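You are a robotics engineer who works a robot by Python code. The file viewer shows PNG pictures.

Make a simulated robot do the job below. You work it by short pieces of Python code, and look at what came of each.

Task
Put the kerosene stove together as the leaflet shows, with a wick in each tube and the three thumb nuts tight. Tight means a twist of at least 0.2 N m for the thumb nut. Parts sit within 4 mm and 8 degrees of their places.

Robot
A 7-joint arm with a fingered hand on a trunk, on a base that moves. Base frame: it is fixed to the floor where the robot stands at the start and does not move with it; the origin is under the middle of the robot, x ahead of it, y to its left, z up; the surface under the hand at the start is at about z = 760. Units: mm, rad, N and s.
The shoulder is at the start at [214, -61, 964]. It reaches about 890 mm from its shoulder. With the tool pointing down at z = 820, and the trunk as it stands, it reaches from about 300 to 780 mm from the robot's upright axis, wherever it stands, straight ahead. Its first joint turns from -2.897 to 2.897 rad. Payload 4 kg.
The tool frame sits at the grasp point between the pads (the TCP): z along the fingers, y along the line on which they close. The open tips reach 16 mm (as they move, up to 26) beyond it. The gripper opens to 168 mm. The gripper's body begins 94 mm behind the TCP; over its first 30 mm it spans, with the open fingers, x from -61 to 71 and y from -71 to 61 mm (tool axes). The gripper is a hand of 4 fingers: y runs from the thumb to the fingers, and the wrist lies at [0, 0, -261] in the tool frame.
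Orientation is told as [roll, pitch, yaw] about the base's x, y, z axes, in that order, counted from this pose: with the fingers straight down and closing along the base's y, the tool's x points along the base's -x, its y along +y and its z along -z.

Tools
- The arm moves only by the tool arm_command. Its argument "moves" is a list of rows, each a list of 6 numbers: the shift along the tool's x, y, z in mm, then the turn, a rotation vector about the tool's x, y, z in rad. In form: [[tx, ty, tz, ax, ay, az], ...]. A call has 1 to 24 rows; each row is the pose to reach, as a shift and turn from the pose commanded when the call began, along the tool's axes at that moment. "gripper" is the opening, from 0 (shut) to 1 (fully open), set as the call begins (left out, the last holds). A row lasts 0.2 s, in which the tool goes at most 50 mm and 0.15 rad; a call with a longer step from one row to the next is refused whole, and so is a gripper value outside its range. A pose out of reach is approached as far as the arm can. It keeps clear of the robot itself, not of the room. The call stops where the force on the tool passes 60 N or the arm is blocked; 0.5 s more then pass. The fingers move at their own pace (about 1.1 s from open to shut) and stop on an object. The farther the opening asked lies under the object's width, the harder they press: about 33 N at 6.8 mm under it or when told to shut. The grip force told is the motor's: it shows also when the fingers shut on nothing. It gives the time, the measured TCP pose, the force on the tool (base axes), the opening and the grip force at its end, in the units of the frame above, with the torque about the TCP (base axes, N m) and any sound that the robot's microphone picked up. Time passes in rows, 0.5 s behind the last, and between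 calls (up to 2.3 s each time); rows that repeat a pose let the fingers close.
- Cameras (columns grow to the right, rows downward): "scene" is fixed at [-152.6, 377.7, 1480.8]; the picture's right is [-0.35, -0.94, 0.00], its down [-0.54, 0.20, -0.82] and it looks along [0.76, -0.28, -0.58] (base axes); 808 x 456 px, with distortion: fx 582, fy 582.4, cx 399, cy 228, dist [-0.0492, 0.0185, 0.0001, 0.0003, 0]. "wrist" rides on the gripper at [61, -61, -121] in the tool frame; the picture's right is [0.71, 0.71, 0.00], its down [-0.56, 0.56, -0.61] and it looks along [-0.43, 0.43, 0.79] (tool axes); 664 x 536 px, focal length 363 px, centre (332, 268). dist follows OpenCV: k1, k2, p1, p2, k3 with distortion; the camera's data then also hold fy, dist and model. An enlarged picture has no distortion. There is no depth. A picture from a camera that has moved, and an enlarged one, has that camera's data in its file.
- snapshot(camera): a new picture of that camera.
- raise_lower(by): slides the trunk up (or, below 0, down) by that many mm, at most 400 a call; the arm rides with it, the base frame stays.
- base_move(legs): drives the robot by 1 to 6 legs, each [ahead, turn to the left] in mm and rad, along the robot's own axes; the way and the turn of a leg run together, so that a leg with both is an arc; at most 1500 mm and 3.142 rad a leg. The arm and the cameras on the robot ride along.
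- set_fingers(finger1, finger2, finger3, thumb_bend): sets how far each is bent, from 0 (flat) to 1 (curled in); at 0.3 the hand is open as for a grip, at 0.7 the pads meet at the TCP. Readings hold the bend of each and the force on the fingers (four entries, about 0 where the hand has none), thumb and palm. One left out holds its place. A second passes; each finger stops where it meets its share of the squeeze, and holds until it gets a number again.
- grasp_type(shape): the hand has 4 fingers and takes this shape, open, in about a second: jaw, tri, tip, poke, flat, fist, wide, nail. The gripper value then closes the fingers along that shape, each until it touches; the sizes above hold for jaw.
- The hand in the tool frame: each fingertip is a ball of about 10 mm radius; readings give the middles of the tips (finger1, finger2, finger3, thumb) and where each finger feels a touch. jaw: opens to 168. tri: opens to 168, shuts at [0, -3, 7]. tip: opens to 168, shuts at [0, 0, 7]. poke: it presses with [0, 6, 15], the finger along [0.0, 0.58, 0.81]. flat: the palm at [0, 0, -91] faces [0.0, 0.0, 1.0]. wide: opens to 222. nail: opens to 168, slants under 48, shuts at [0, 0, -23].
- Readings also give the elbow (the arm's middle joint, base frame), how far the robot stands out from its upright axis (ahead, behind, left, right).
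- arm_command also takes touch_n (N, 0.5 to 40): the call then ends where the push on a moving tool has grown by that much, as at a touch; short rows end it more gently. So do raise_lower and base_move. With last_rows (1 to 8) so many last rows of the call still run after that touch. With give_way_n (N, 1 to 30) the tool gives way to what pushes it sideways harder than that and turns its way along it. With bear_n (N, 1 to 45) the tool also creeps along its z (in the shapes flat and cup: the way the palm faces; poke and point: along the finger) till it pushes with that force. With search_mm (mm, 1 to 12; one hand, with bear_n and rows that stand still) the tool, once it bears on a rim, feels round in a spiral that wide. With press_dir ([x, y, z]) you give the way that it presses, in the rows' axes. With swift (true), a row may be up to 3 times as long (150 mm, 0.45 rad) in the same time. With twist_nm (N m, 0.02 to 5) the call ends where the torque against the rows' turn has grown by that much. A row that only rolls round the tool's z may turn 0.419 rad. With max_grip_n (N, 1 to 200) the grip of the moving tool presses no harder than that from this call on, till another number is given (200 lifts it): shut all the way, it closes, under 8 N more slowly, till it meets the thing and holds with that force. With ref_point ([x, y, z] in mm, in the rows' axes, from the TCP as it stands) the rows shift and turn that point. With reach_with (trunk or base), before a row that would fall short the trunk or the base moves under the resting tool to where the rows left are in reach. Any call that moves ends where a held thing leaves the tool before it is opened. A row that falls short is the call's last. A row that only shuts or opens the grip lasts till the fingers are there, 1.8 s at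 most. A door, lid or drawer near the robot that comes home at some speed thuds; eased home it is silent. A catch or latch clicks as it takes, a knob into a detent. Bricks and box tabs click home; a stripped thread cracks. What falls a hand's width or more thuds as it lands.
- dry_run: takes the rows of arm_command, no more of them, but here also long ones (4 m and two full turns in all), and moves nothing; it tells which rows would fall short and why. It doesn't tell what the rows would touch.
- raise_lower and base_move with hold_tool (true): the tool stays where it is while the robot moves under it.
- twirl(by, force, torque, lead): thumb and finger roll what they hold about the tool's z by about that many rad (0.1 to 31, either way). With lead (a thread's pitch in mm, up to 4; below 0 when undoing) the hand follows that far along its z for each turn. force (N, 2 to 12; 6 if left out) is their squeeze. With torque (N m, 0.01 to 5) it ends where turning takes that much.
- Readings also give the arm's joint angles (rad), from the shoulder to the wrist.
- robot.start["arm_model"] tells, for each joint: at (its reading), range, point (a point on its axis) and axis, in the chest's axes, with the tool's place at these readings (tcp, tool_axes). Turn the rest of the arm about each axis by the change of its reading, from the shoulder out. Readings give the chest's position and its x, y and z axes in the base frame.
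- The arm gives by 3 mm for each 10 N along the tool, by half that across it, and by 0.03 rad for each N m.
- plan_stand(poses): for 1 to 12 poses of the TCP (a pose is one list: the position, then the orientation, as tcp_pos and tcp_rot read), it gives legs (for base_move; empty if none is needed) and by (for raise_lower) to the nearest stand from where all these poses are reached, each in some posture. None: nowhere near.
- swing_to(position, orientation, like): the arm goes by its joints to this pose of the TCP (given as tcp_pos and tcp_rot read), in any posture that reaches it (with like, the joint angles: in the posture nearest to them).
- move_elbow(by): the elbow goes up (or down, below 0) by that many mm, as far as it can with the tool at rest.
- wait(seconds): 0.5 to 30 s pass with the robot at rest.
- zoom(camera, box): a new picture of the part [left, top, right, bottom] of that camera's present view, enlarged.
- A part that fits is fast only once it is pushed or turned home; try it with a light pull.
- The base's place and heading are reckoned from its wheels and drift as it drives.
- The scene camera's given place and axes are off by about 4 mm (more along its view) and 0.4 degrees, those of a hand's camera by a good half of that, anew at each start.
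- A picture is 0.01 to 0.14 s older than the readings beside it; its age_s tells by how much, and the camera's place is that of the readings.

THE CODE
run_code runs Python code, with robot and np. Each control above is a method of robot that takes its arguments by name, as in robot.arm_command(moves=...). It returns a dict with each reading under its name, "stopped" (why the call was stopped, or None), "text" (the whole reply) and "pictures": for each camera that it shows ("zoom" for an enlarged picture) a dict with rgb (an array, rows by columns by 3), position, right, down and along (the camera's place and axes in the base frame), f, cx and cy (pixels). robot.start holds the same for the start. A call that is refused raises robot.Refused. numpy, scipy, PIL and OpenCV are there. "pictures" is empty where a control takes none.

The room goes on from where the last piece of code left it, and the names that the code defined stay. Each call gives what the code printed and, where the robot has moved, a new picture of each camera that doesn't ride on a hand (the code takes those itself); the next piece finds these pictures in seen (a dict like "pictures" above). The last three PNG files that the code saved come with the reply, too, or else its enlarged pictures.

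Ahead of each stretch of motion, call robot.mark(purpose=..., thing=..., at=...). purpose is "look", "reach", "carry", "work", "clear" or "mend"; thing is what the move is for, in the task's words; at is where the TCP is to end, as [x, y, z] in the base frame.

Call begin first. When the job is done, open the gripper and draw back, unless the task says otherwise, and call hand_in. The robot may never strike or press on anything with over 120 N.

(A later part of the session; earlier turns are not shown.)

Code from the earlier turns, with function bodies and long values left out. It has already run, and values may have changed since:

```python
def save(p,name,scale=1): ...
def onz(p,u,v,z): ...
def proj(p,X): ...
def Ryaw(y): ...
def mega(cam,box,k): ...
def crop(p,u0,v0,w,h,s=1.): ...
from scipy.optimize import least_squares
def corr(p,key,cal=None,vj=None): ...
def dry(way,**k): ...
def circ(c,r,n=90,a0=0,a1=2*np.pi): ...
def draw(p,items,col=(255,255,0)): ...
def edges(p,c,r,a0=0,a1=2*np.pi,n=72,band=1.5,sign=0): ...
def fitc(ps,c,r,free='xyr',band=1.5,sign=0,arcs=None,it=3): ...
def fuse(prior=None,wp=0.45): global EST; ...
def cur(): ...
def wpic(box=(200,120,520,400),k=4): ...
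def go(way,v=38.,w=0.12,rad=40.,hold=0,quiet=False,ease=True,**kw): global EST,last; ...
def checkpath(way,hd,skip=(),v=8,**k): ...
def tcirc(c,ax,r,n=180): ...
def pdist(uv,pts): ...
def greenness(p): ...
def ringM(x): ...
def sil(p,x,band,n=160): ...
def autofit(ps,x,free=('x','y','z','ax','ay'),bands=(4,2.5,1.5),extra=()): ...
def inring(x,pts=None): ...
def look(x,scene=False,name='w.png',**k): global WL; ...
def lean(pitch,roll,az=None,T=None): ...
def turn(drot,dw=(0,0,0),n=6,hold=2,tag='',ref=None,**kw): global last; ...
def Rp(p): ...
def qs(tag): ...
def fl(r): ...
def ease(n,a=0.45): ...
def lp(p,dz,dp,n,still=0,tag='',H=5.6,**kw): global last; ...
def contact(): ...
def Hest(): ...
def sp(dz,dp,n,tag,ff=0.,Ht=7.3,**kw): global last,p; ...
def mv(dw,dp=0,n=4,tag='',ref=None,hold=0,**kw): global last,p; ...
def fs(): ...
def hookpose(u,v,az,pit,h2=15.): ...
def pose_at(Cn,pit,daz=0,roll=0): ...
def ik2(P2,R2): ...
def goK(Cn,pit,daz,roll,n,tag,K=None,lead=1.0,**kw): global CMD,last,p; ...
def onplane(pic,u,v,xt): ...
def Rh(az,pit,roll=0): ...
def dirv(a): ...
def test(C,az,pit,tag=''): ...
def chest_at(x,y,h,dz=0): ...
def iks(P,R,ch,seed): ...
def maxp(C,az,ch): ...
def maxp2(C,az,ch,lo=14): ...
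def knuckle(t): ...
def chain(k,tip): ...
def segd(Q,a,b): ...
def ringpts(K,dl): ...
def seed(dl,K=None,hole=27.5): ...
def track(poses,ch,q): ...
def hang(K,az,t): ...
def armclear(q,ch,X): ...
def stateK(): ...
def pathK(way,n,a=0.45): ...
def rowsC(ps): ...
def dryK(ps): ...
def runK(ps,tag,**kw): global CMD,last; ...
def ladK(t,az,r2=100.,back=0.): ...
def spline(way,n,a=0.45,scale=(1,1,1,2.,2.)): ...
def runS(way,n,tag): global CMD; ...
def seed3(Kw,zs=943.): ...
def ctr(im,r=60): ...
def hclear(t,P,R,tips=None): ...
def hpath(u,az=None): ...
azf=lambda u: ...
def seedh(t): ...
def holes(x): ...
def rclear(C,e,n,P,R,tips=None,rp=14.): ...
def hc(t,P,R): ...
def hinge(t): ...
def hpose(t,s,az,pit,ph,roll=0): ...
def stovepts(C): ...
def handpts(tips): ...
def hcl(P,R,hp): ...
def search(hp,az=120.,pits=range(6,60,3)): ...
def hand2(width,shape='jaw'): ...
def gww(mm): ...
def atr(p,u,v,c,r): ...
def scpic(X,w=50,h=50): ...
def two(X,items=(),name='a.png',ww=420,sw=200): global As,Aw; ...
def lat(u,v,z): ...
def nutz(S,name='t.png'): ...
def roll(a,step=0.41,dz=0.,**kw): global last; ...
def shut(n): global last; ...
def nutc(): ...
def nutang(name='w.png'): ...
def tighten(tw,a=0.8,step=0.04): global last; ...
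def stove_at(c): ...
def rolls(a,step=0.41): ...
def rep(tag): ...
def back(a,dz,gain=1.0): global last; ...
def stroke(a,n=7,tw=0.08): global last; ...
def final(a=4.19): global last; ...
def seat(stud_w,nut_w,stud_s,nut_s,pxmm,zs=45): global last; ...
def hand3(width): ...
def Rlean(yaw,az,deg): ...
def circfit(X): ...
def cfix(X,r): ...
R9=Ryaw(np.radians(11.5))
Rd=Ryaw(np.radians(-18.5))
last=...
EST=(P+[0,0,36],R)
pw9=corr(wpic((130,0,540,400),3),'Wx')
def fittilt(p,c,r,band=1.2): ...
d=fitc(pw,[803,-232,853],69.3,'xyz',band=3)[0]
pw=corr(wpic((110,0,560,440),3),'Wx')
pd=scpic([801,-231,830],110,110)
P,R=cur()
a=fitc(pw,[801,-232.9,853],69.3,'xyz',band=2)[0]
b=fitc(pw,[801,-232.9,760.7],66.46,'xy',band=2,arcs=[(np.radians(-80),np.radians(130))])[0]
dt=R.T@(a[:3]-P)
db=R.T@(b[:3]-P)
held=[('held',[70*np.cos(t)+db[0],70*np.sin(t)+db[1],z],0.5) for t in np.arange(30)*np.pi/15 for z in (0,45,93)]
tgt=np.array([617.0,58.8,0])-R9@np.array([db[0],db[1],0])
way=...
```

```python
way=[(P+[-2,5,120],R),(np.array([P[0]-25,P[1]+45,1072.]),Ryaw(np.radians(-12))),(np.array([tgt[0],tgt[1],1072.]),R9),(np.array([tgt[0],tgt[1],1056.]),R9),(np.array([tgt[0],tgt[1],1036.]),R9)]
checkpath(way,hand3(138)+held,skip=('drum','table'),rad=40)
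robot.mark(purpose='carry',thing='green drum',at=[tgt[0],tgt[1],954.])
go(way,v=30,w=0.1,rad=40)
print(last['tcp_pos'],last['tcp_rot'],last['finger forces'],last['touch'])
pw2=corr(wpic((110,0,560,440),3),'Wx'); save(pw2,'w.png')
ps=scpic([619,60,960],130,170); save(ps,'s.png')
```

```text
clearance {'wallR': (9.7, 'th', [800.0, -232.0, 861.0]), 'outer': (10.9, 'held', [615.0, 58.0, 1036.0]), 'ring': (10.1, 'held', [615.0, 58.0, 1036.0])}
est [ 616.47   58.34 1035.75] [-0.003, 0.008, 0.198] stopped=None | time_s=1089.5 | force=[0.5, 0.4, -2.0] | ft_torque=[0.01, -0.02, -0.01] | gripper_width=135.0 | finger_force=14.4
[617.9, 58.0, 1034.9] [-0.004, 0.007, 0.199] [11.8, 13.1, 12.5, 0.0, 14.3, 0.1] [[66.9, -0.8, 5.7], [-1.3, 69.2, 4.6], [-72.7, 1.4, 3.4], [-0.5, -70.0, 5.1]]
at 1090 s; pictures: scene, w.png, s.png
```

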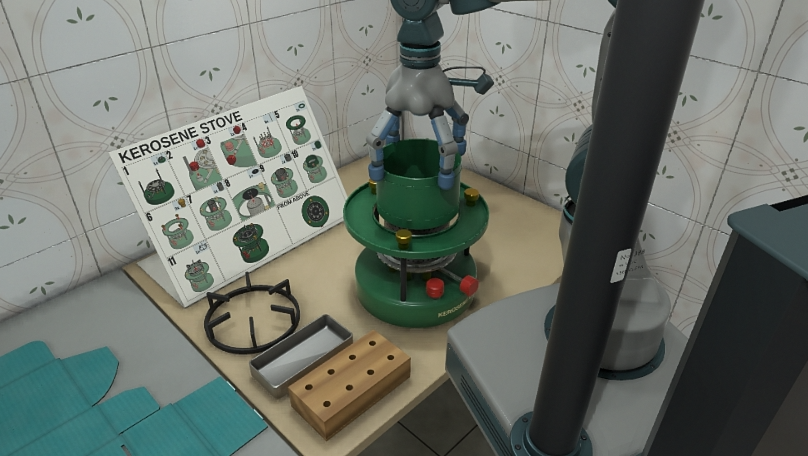

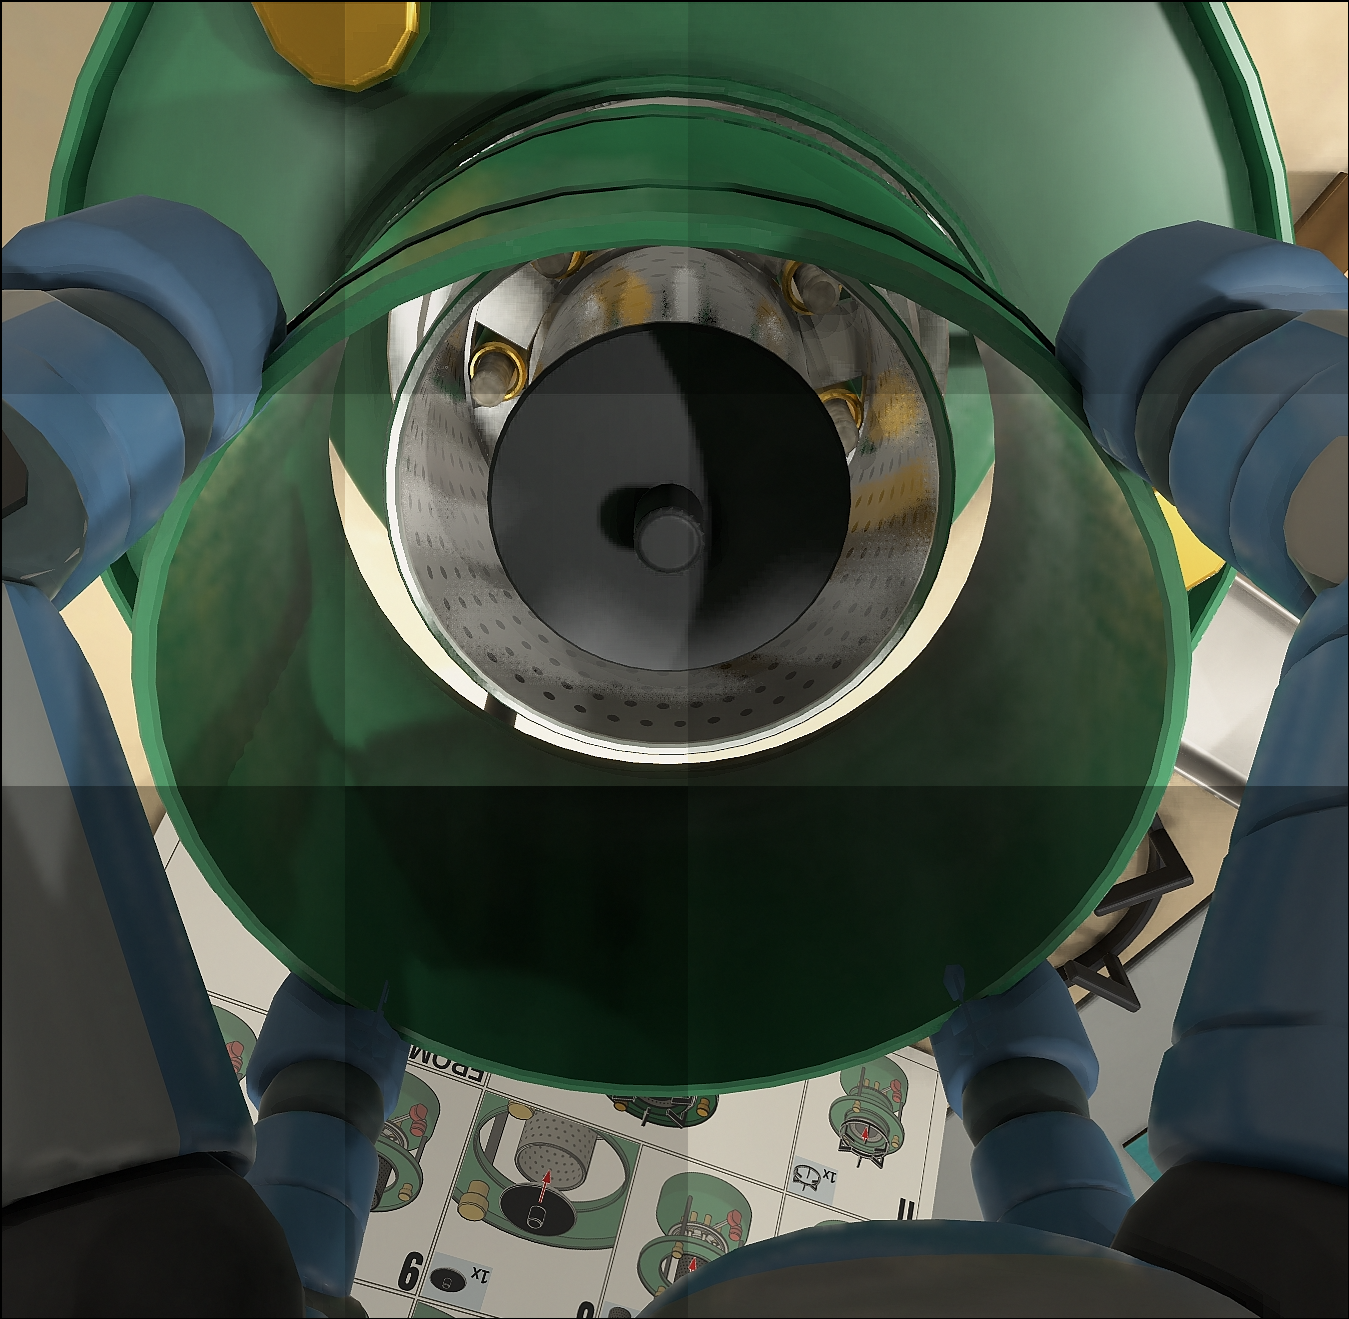

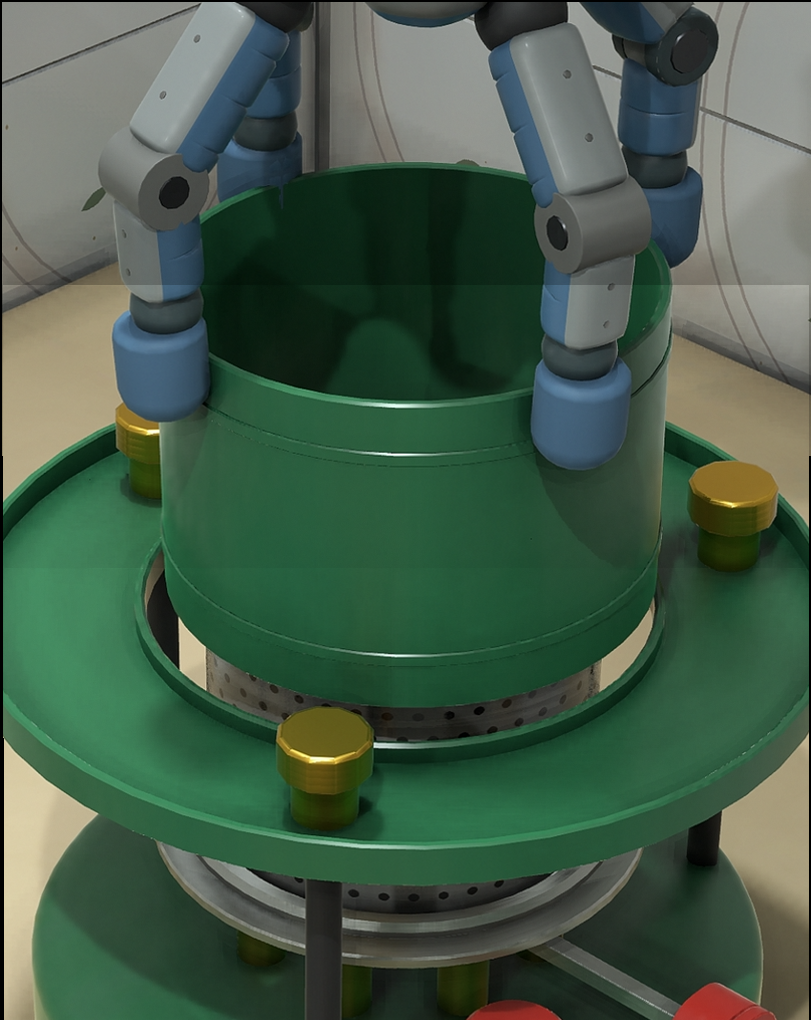

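```python
P,R=cur()
T0=P+R@dt; B0=P+R@db
a=fitc(pw2,T0,69.3,'xyz',band=1.5); print('top',a)
b=fitc([pw2,pw2],[B0[0],B0[1],a[0][2]-93.3],66.46,'xy',band=1.5,arcs=[(np.radians(-55),np.radians(5)),(np.radians(105),np.radians(165))]); print('bottom',b)
b2=fitc([pw2,pw2],[B0[0],B0[1],a[0][2]-93.3],66.46,'xyz',band=1.5,arcs=[(np.radians(-55),np.radians(5)),(np.radians(105),np.radians(165))]); print('bottom',b2)
o=fitc(pw2,[616.5,58.5,947.9],56.3,'xyz',band=2,arcs=[(np.radians(-75),np.radians(185))]); print('outer',o)
print('disc',fitc(pw2,[616.5,58.5,945],36.5,'xyz',band=2))
print('disc',fitc(pw2,[616.5,58.5,945],36.5,'xy',band=2))
print('lip',fitc(pw2,[616.5,58.5,932.9],75.3,'xy',band=1.5,arcs=[(np.radians(185),np.radians(290))]))
print('B0',B0,'T0',T0, R.T@(a[0][:3]-P))
im=draw(pw2,[circ(b[0][:3],66.46),circ(b[0][:3],69.3),circ(a[0][:3],69.3)])
q=dict(pw2); q['rgb']=im
im=draw(q,[circ(o[0][:3],56.3),circ([o[0][0],o[0][1],932.9],73.1)],(255,0,0))
save(im[50:830,250:1080],'w.png',1.6)
```

```text
top (array([ 617.5 ,   57.87, 1036.34,   69.3 ]), 0.13, 72)
bottom (array([617.18,  57.7 , 943.04,  66.46]), 0.15, 144)
bottom (array([617.35,  57.28, 944.11,  66.46]), 0.08, 143)
outer (array([616.68,  59.27, 949.2 ,  56.3 ]), 0.15, 72)
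disc (array([616.39,  58.44, 946.24,  36.5 ]), 0.08, 72)
disc (array([616.58,  58.78, 945.  ,  36.5 ]), 0.2, 72)
lip (array([616.  ,  57.66, 932.9 ,  75.3 ]), 0.06, 72)
B0 [617.64  58.19 943.25] T0 [ 617.51   58.16 1036.7 ] [-0.91 -0.67 -0.59]
at 1090 s; pictures: w.png
```

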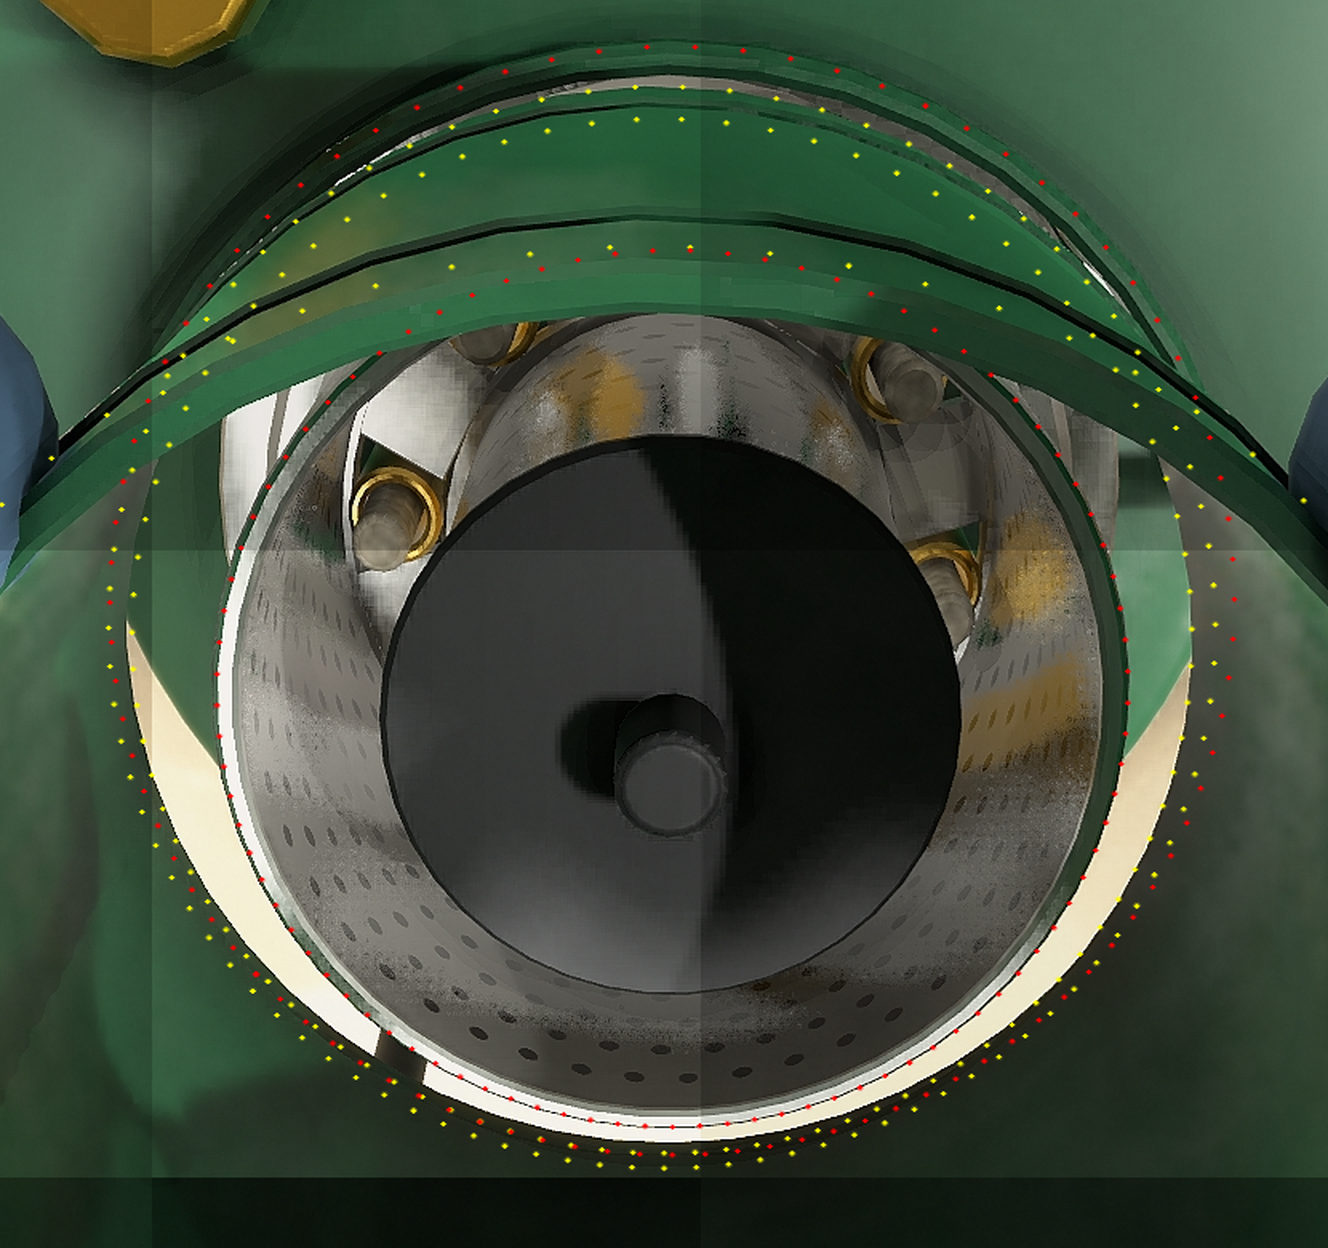

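```python
P,R=cur()
X=P+[-1.0,1.4,0]
go([(X+[0,0,-4],R),(X+[0,0,-68],R),(X+[0,0,-86],R)],v=5,ease=False,touch_n=3.5)
print(last['tcp_pos'],last['tcp_rot'],last['finger forces'],last['touch'])
pw2=corr(wpic((110,0,560,440),3),'Wx'); save(pw2,'w.png')
ps=scpic([619,60,900],130,130); save(ps,'s.png')
```

```text
est [616.3   61.16 953.01] [-0.002, 0.008, 0.197] stopped=stopped in row 18: the force on the tool changed by as much  | time_s=1093.8 | force=[-0.3, -0.1, -1.9] | ft_torque=[0.0, 0.04, 0.01] | gripper_width=135.6 | finger_force=14.1
[616.4, 61.9, 952.5] [-0.002, 0.006, 0.197] [12.5, 13.6, 12.9, 0.2, 14.4, 0.0] [[67.3, -1.7, 6.1], [-1.2, 68.8, 5.5], [-72.7, 0.8, 3.0], [-1.6, -70.2, 4.4]]
at 1094 s; pictures: scene, w.png, s.png
```

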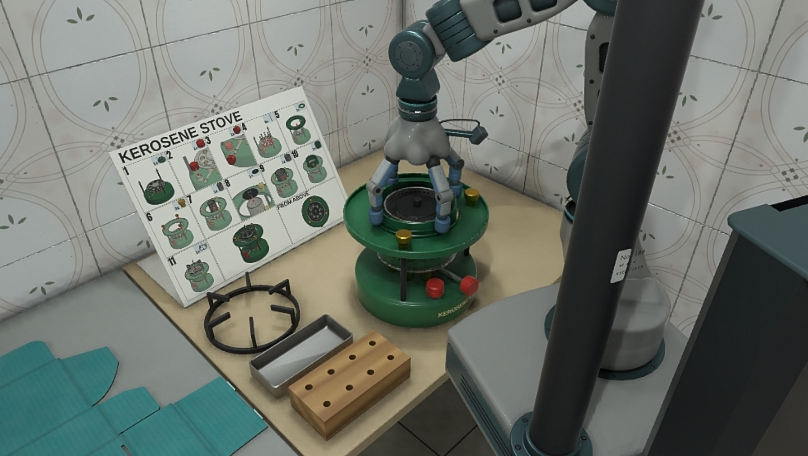

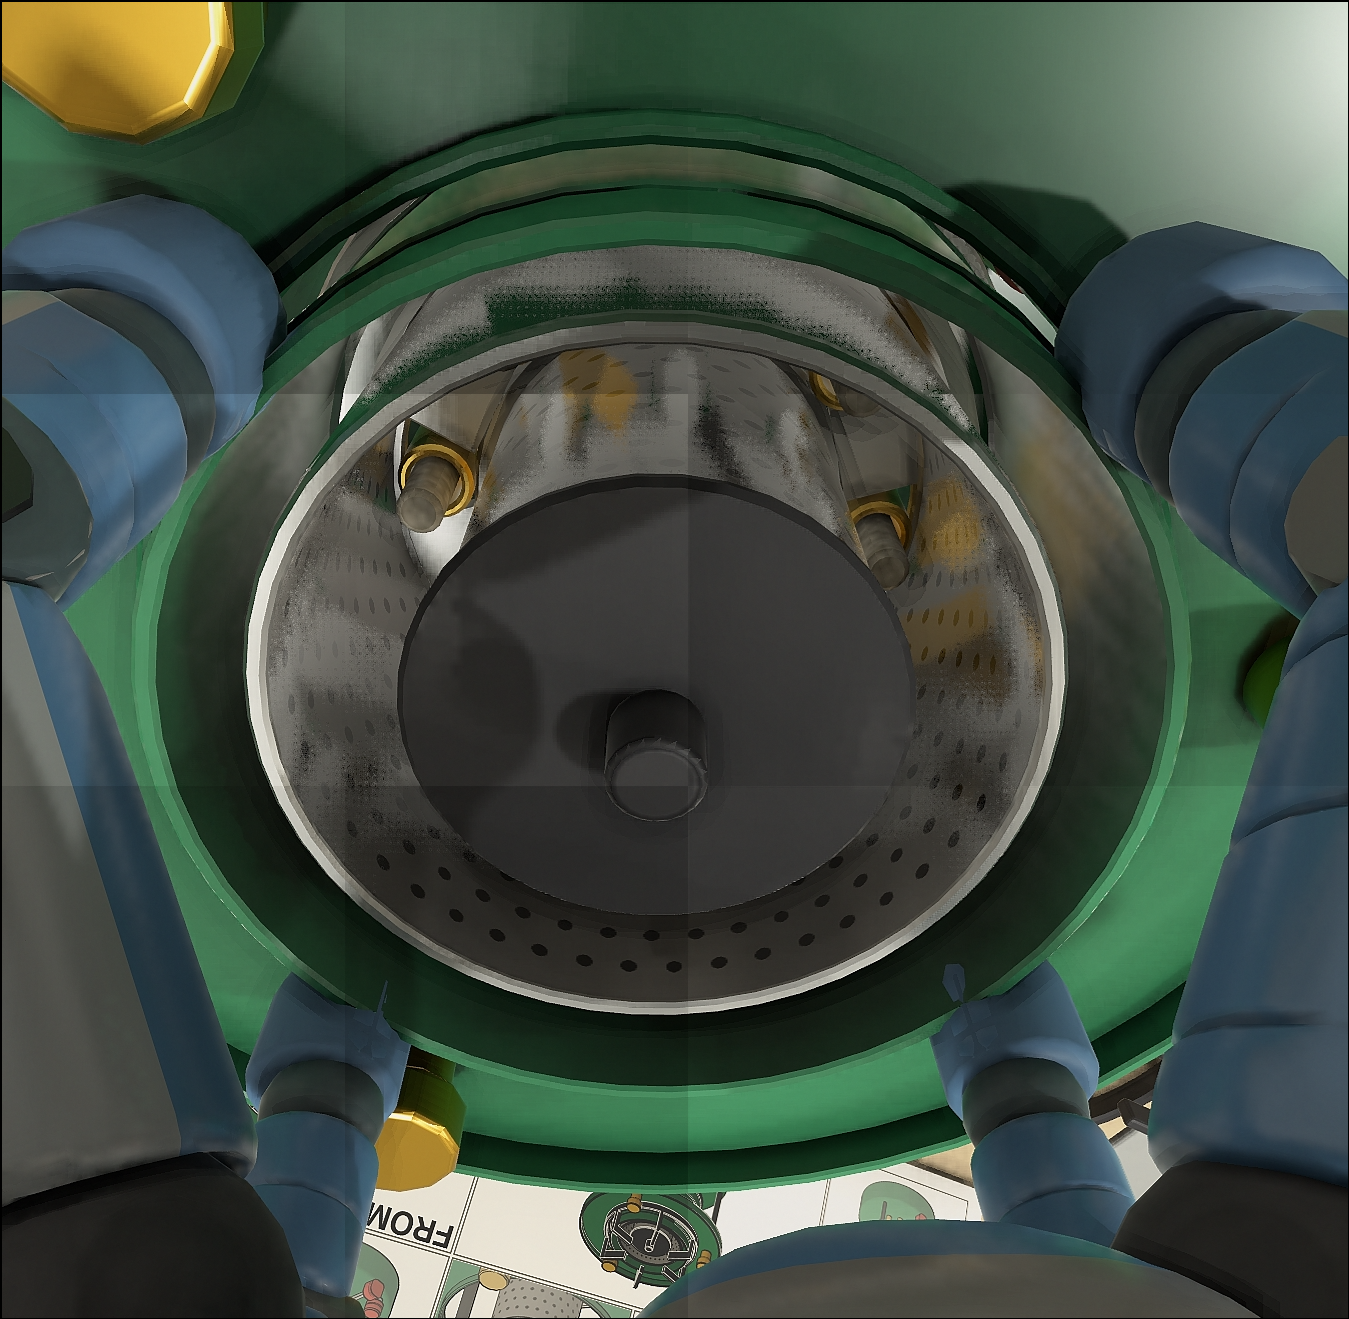

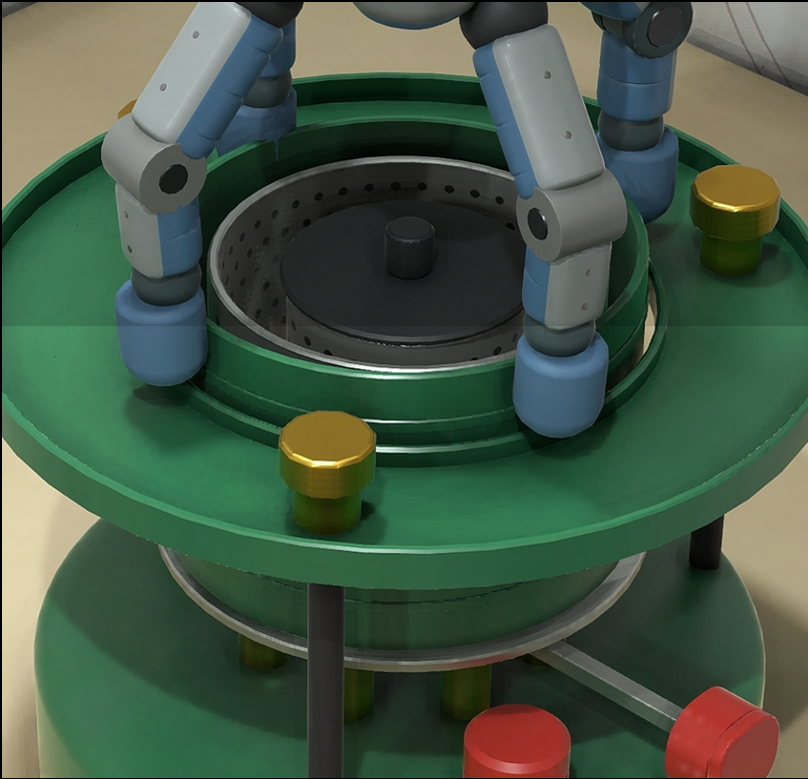

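```python
P,R=cur()
T0=P+R@dt
a=fitc(pw2,T0,69.3,'xyz',band=1.5); print('top',a)
o=fitc(pw2,[616.5,59.5,947.9],56.3,'xyz',band=1.8); print('outer',o)
o=fitc(pw2,o[0][:3],56.3,'xyz',band=.8); print('outer',o)
print('disc',fitc(pw2,[616.5,59,945],36.5,'xyz',band=2))
im=draw(pw2,[circ(a[0][:3],69.3),circ(o[0][:3],56.3)])
save(im[50:1150,100:1250],'w.png')
q=crop(ps,130,540,560,160,2.5); save(q,'s.png')
pp=scpic([639,357,780],120,110); save(pp,'p.png',1.7)
```

```text
top (array([617.7 ,  61.25, 953.35,  69.3 ]), 0.13, 72)
outer (array([617.61,  59.88, 946.66,  56.3 ]), 0.05, 72)
outer (array([617.61,  59.88, 946.66,  56.3 ]), 0.05, 72)
disc (array([616.42,  58.32, 944.66,  36.5 ]), 0.1, 72)
at 1094 s; pictures: w.png, s.png, p.png
```

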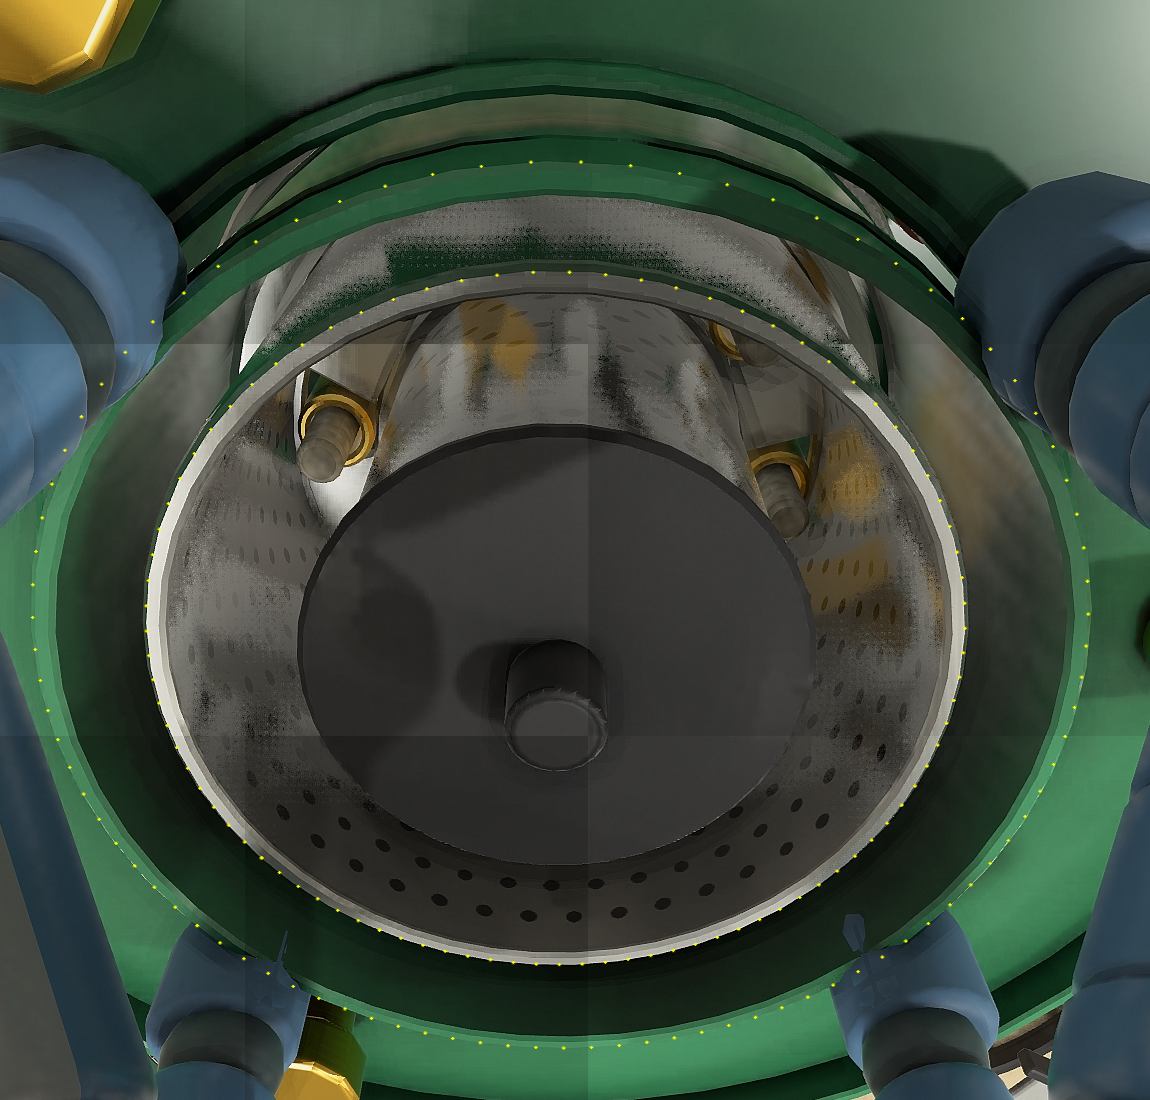

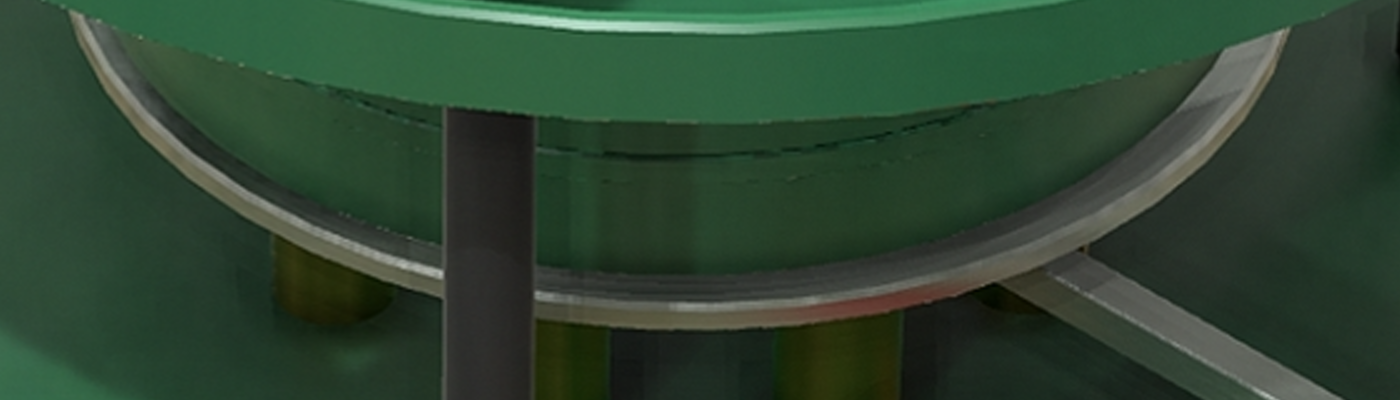

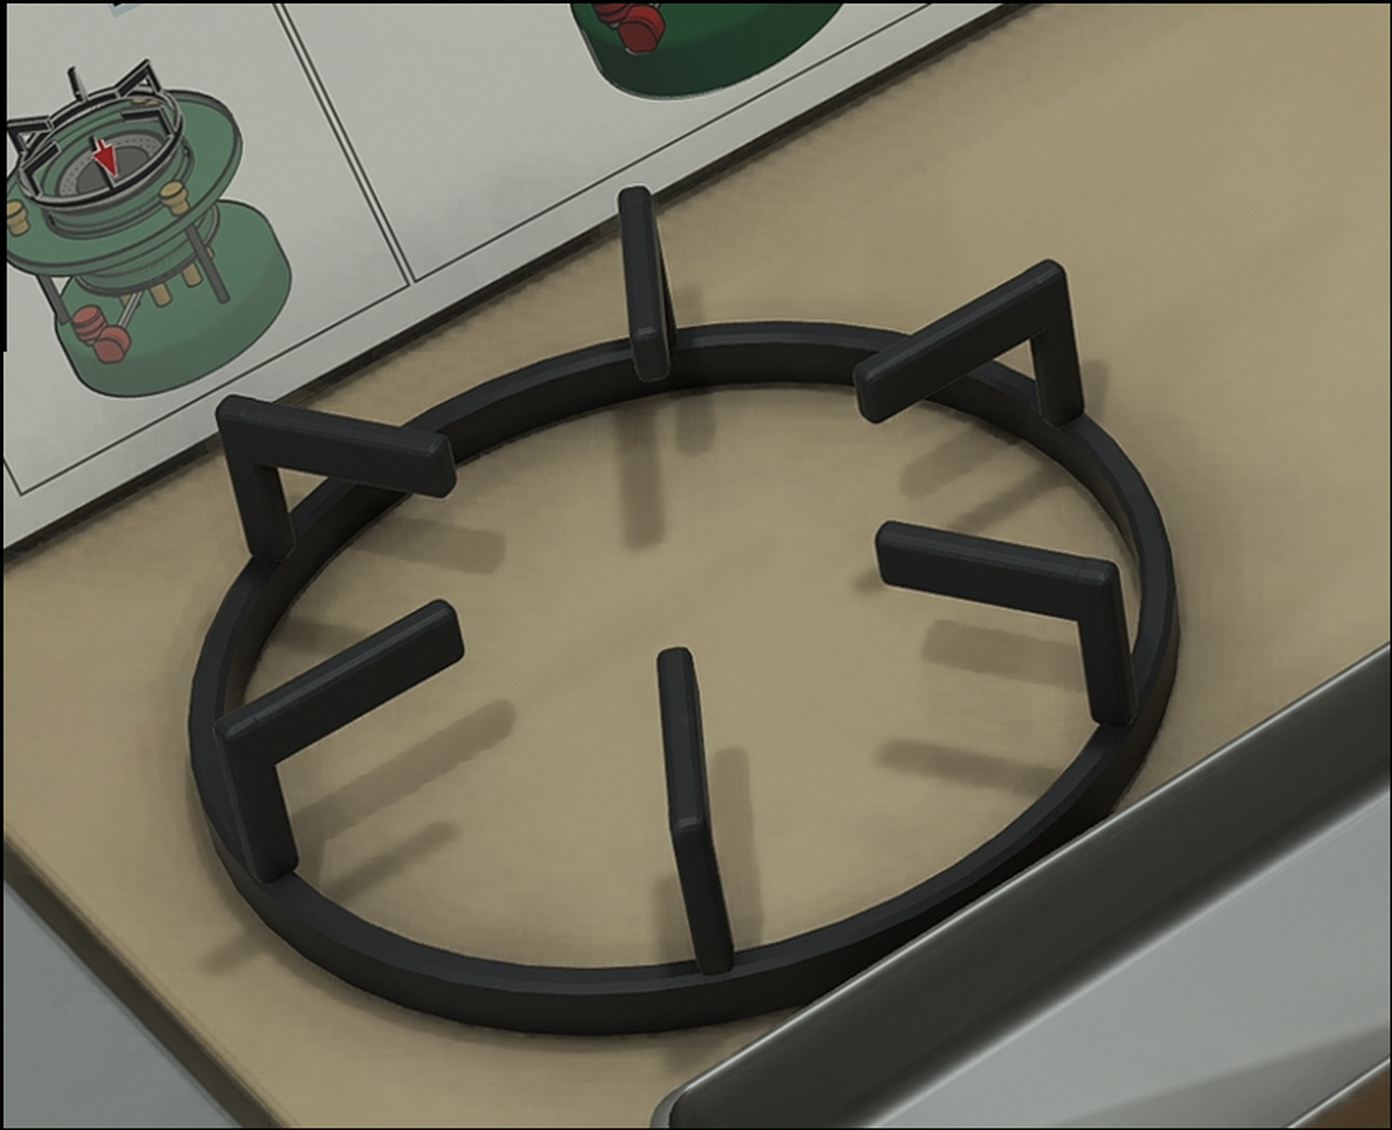

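```python
q=crop(ps,130,540,560,160,2.5)
foot=[(165,92),(200,128),(260,170),(330,208),(400,235),(560,268),(650,274),(750,272),(850,262),(950,240),(1050,200),(1130,150),(1190,92)]
rim=[(85,50),(130,125),(200,190),(300,248),(400,287),(560,322),(700,331),(800,327),(950,303),(1050,270),(1150,213),(1230,130),(1280,55)]
for nm,pts,z,r in (('foot',foot,860.5,69.3),('rim',rim,859,None)):
    X=np.array([onz(q,u,v,z) for u,v in pts])
    if r: s=least_squares(lambda c: np.linalg.norm(X[:,:2]-c,axis=1)-r,[617,61]); print(nm,s.x,s.fun.round(1))
    s=least_squares(lambda c: np.linalg.norm(X[:,:2]-c[:2],axis=1)-c[2],[617,61,72]); print(nm,s.x,s.fun.round(1))
print(fitc(ps,[616,62,860.5],69.3,'xy',band=1.5,arcs=[(np.radians(100),np.radians(215))]))
print(fitc(ps,[616,62,859],75.5,'xyr',band=1.5,arcs=[(np.radians(85),np.radians(230))]))
# pan support
ppq=crop(pp,0,0,pp['rgb'].shape[1],pp['rgb'].shape[0],1.7)
outer_bot=[(600,1034),(500,1027),(400,1000),(300,945),(225,860),(700,1028),(780,1012),(1120,805),(1165,720),(1181,640)]
inner_bot=[(700,386),(780,382),(600,400),(500,435),(400,490),(300,580),(255,660),(950,405),(1050,455),(1110,520)]
for nm,pts,z in (('outer_bot',outer_bot,760.7),('inner_bot',inner_bot,760.7)):
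    X=np.array([onz(ppq,u,v,z) for u,v in pts])
    s=least_squares(lambda c: np.linalg.norm(X[:,:2]-c[:2],axis=1)-c[2],[637,358,80]); print(nm,s.x,s.fun.round(1))
```

```text
foot [616.87  62.17] [-0.2  0.1  0.   0.3  0.3 -0.1 -0.4 -0.4 -0.   0.3  0.2  0.1 -0.1]
foot [616.97  62.13  69.39] [-0.3  0.1  0.   0.3  0.3 -0.1 -0.3 -0.4 -0.   0.3  0.2  0.1 -0.2]
rim [612.38  62.66  73.13] [-0.   0.3  0.2 -0.1 -0.2 -0.4 -0.4 -0.2  0.5  0.7  0.4 -0.7 -0.1]
(array([617.18,  62.63, 860.5 ,  69.3 ]), 0.17, 67)
(array([613.37,  62.48, 859.  ,  73.46]), 0.05, 69)
outer_bot [631.58 361.88  82.39] [-0.2 -0.1 -0.3 -0.3  0.5  0.2  0.2  0.4 -0.1 -0.3]
inner_bot [633.63 363.33  76.99] [-0.8 -1.   0.6  0.6  0.5  0.2 -0.7  0.1  0.3  0.1]
at 1094 s; pictures: none, as the robot has not moved
```

```python
lf=mega('scene',[290,185,340,240],6)
u0,v0=proj(lf,lf['position']+1000*(lf['along']+lf['right']*(316-399)/582+lf['down']*(212-228)/582))
save(crop(lf,u0-130,v0-130,260,260,4),'l.png')
lf2=mega('scene',[225,215,275,270],6)
u0,v0=proj(lf2,lf2['position']+1000*(lf2['along']+lf2['right']*(250-399)/582+lf2['down']*(243-228)/582))
save(crop(lf2,u0-140,v0-140,280,280,4),'l2.png')
oc=[(634,190),(1050,264),(1108,567),(687,822),(228,727),(228,400)]
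ic=[(650,332),(865,368),(888,525),(675,650),(442,603),(440,437)]
def smod(x):
    a=x[2]-np.arange(6)*np.pi/3; e=np.stack([np.cos(a),np.sin(a),0*a],1); c=np.array([x[0],x[1],x[3]])
    return c+x[4]*e,c+x[5]*e
def res(x):
    A,B=smod(x); r=[(proj(ppq,A)-oc).ravel(),(proj(ppq,B)-ic).ravel()]
    r+=[pdist(proj(ppq,circ([x[0],x[1],760.7],x[6],720)),np.array(outer_bot,float)),pdist(proj(ppq,circ([x[0],x[1],760.7],x[7],720)),np.array(inner_bot,float))]
    return np.concatenate(r)
s=least_squares(res,[632,362,0,803,81,38,82.5,77]); SX=s.x; print(s.x,np.degrees(s.x[2]),np.sqrt(np.mean(s.fun**2)))
A,B=smod(SX)
save(draw(ppq,[circ([*SX[:2],760.7],SX[6]),circ([*SX[:2],771],SX[6]),circ([*SX[:2],771],SX[7])]+list(A)+list(B)),'p.png')
```

```text
[632.81 362.45  -0.08 804.54  81.34  41.52  83.05  77.43] -4.751333850960952 2.6900598018038178
at 1094 s; pictures: l.png, l2.png, p.png
```

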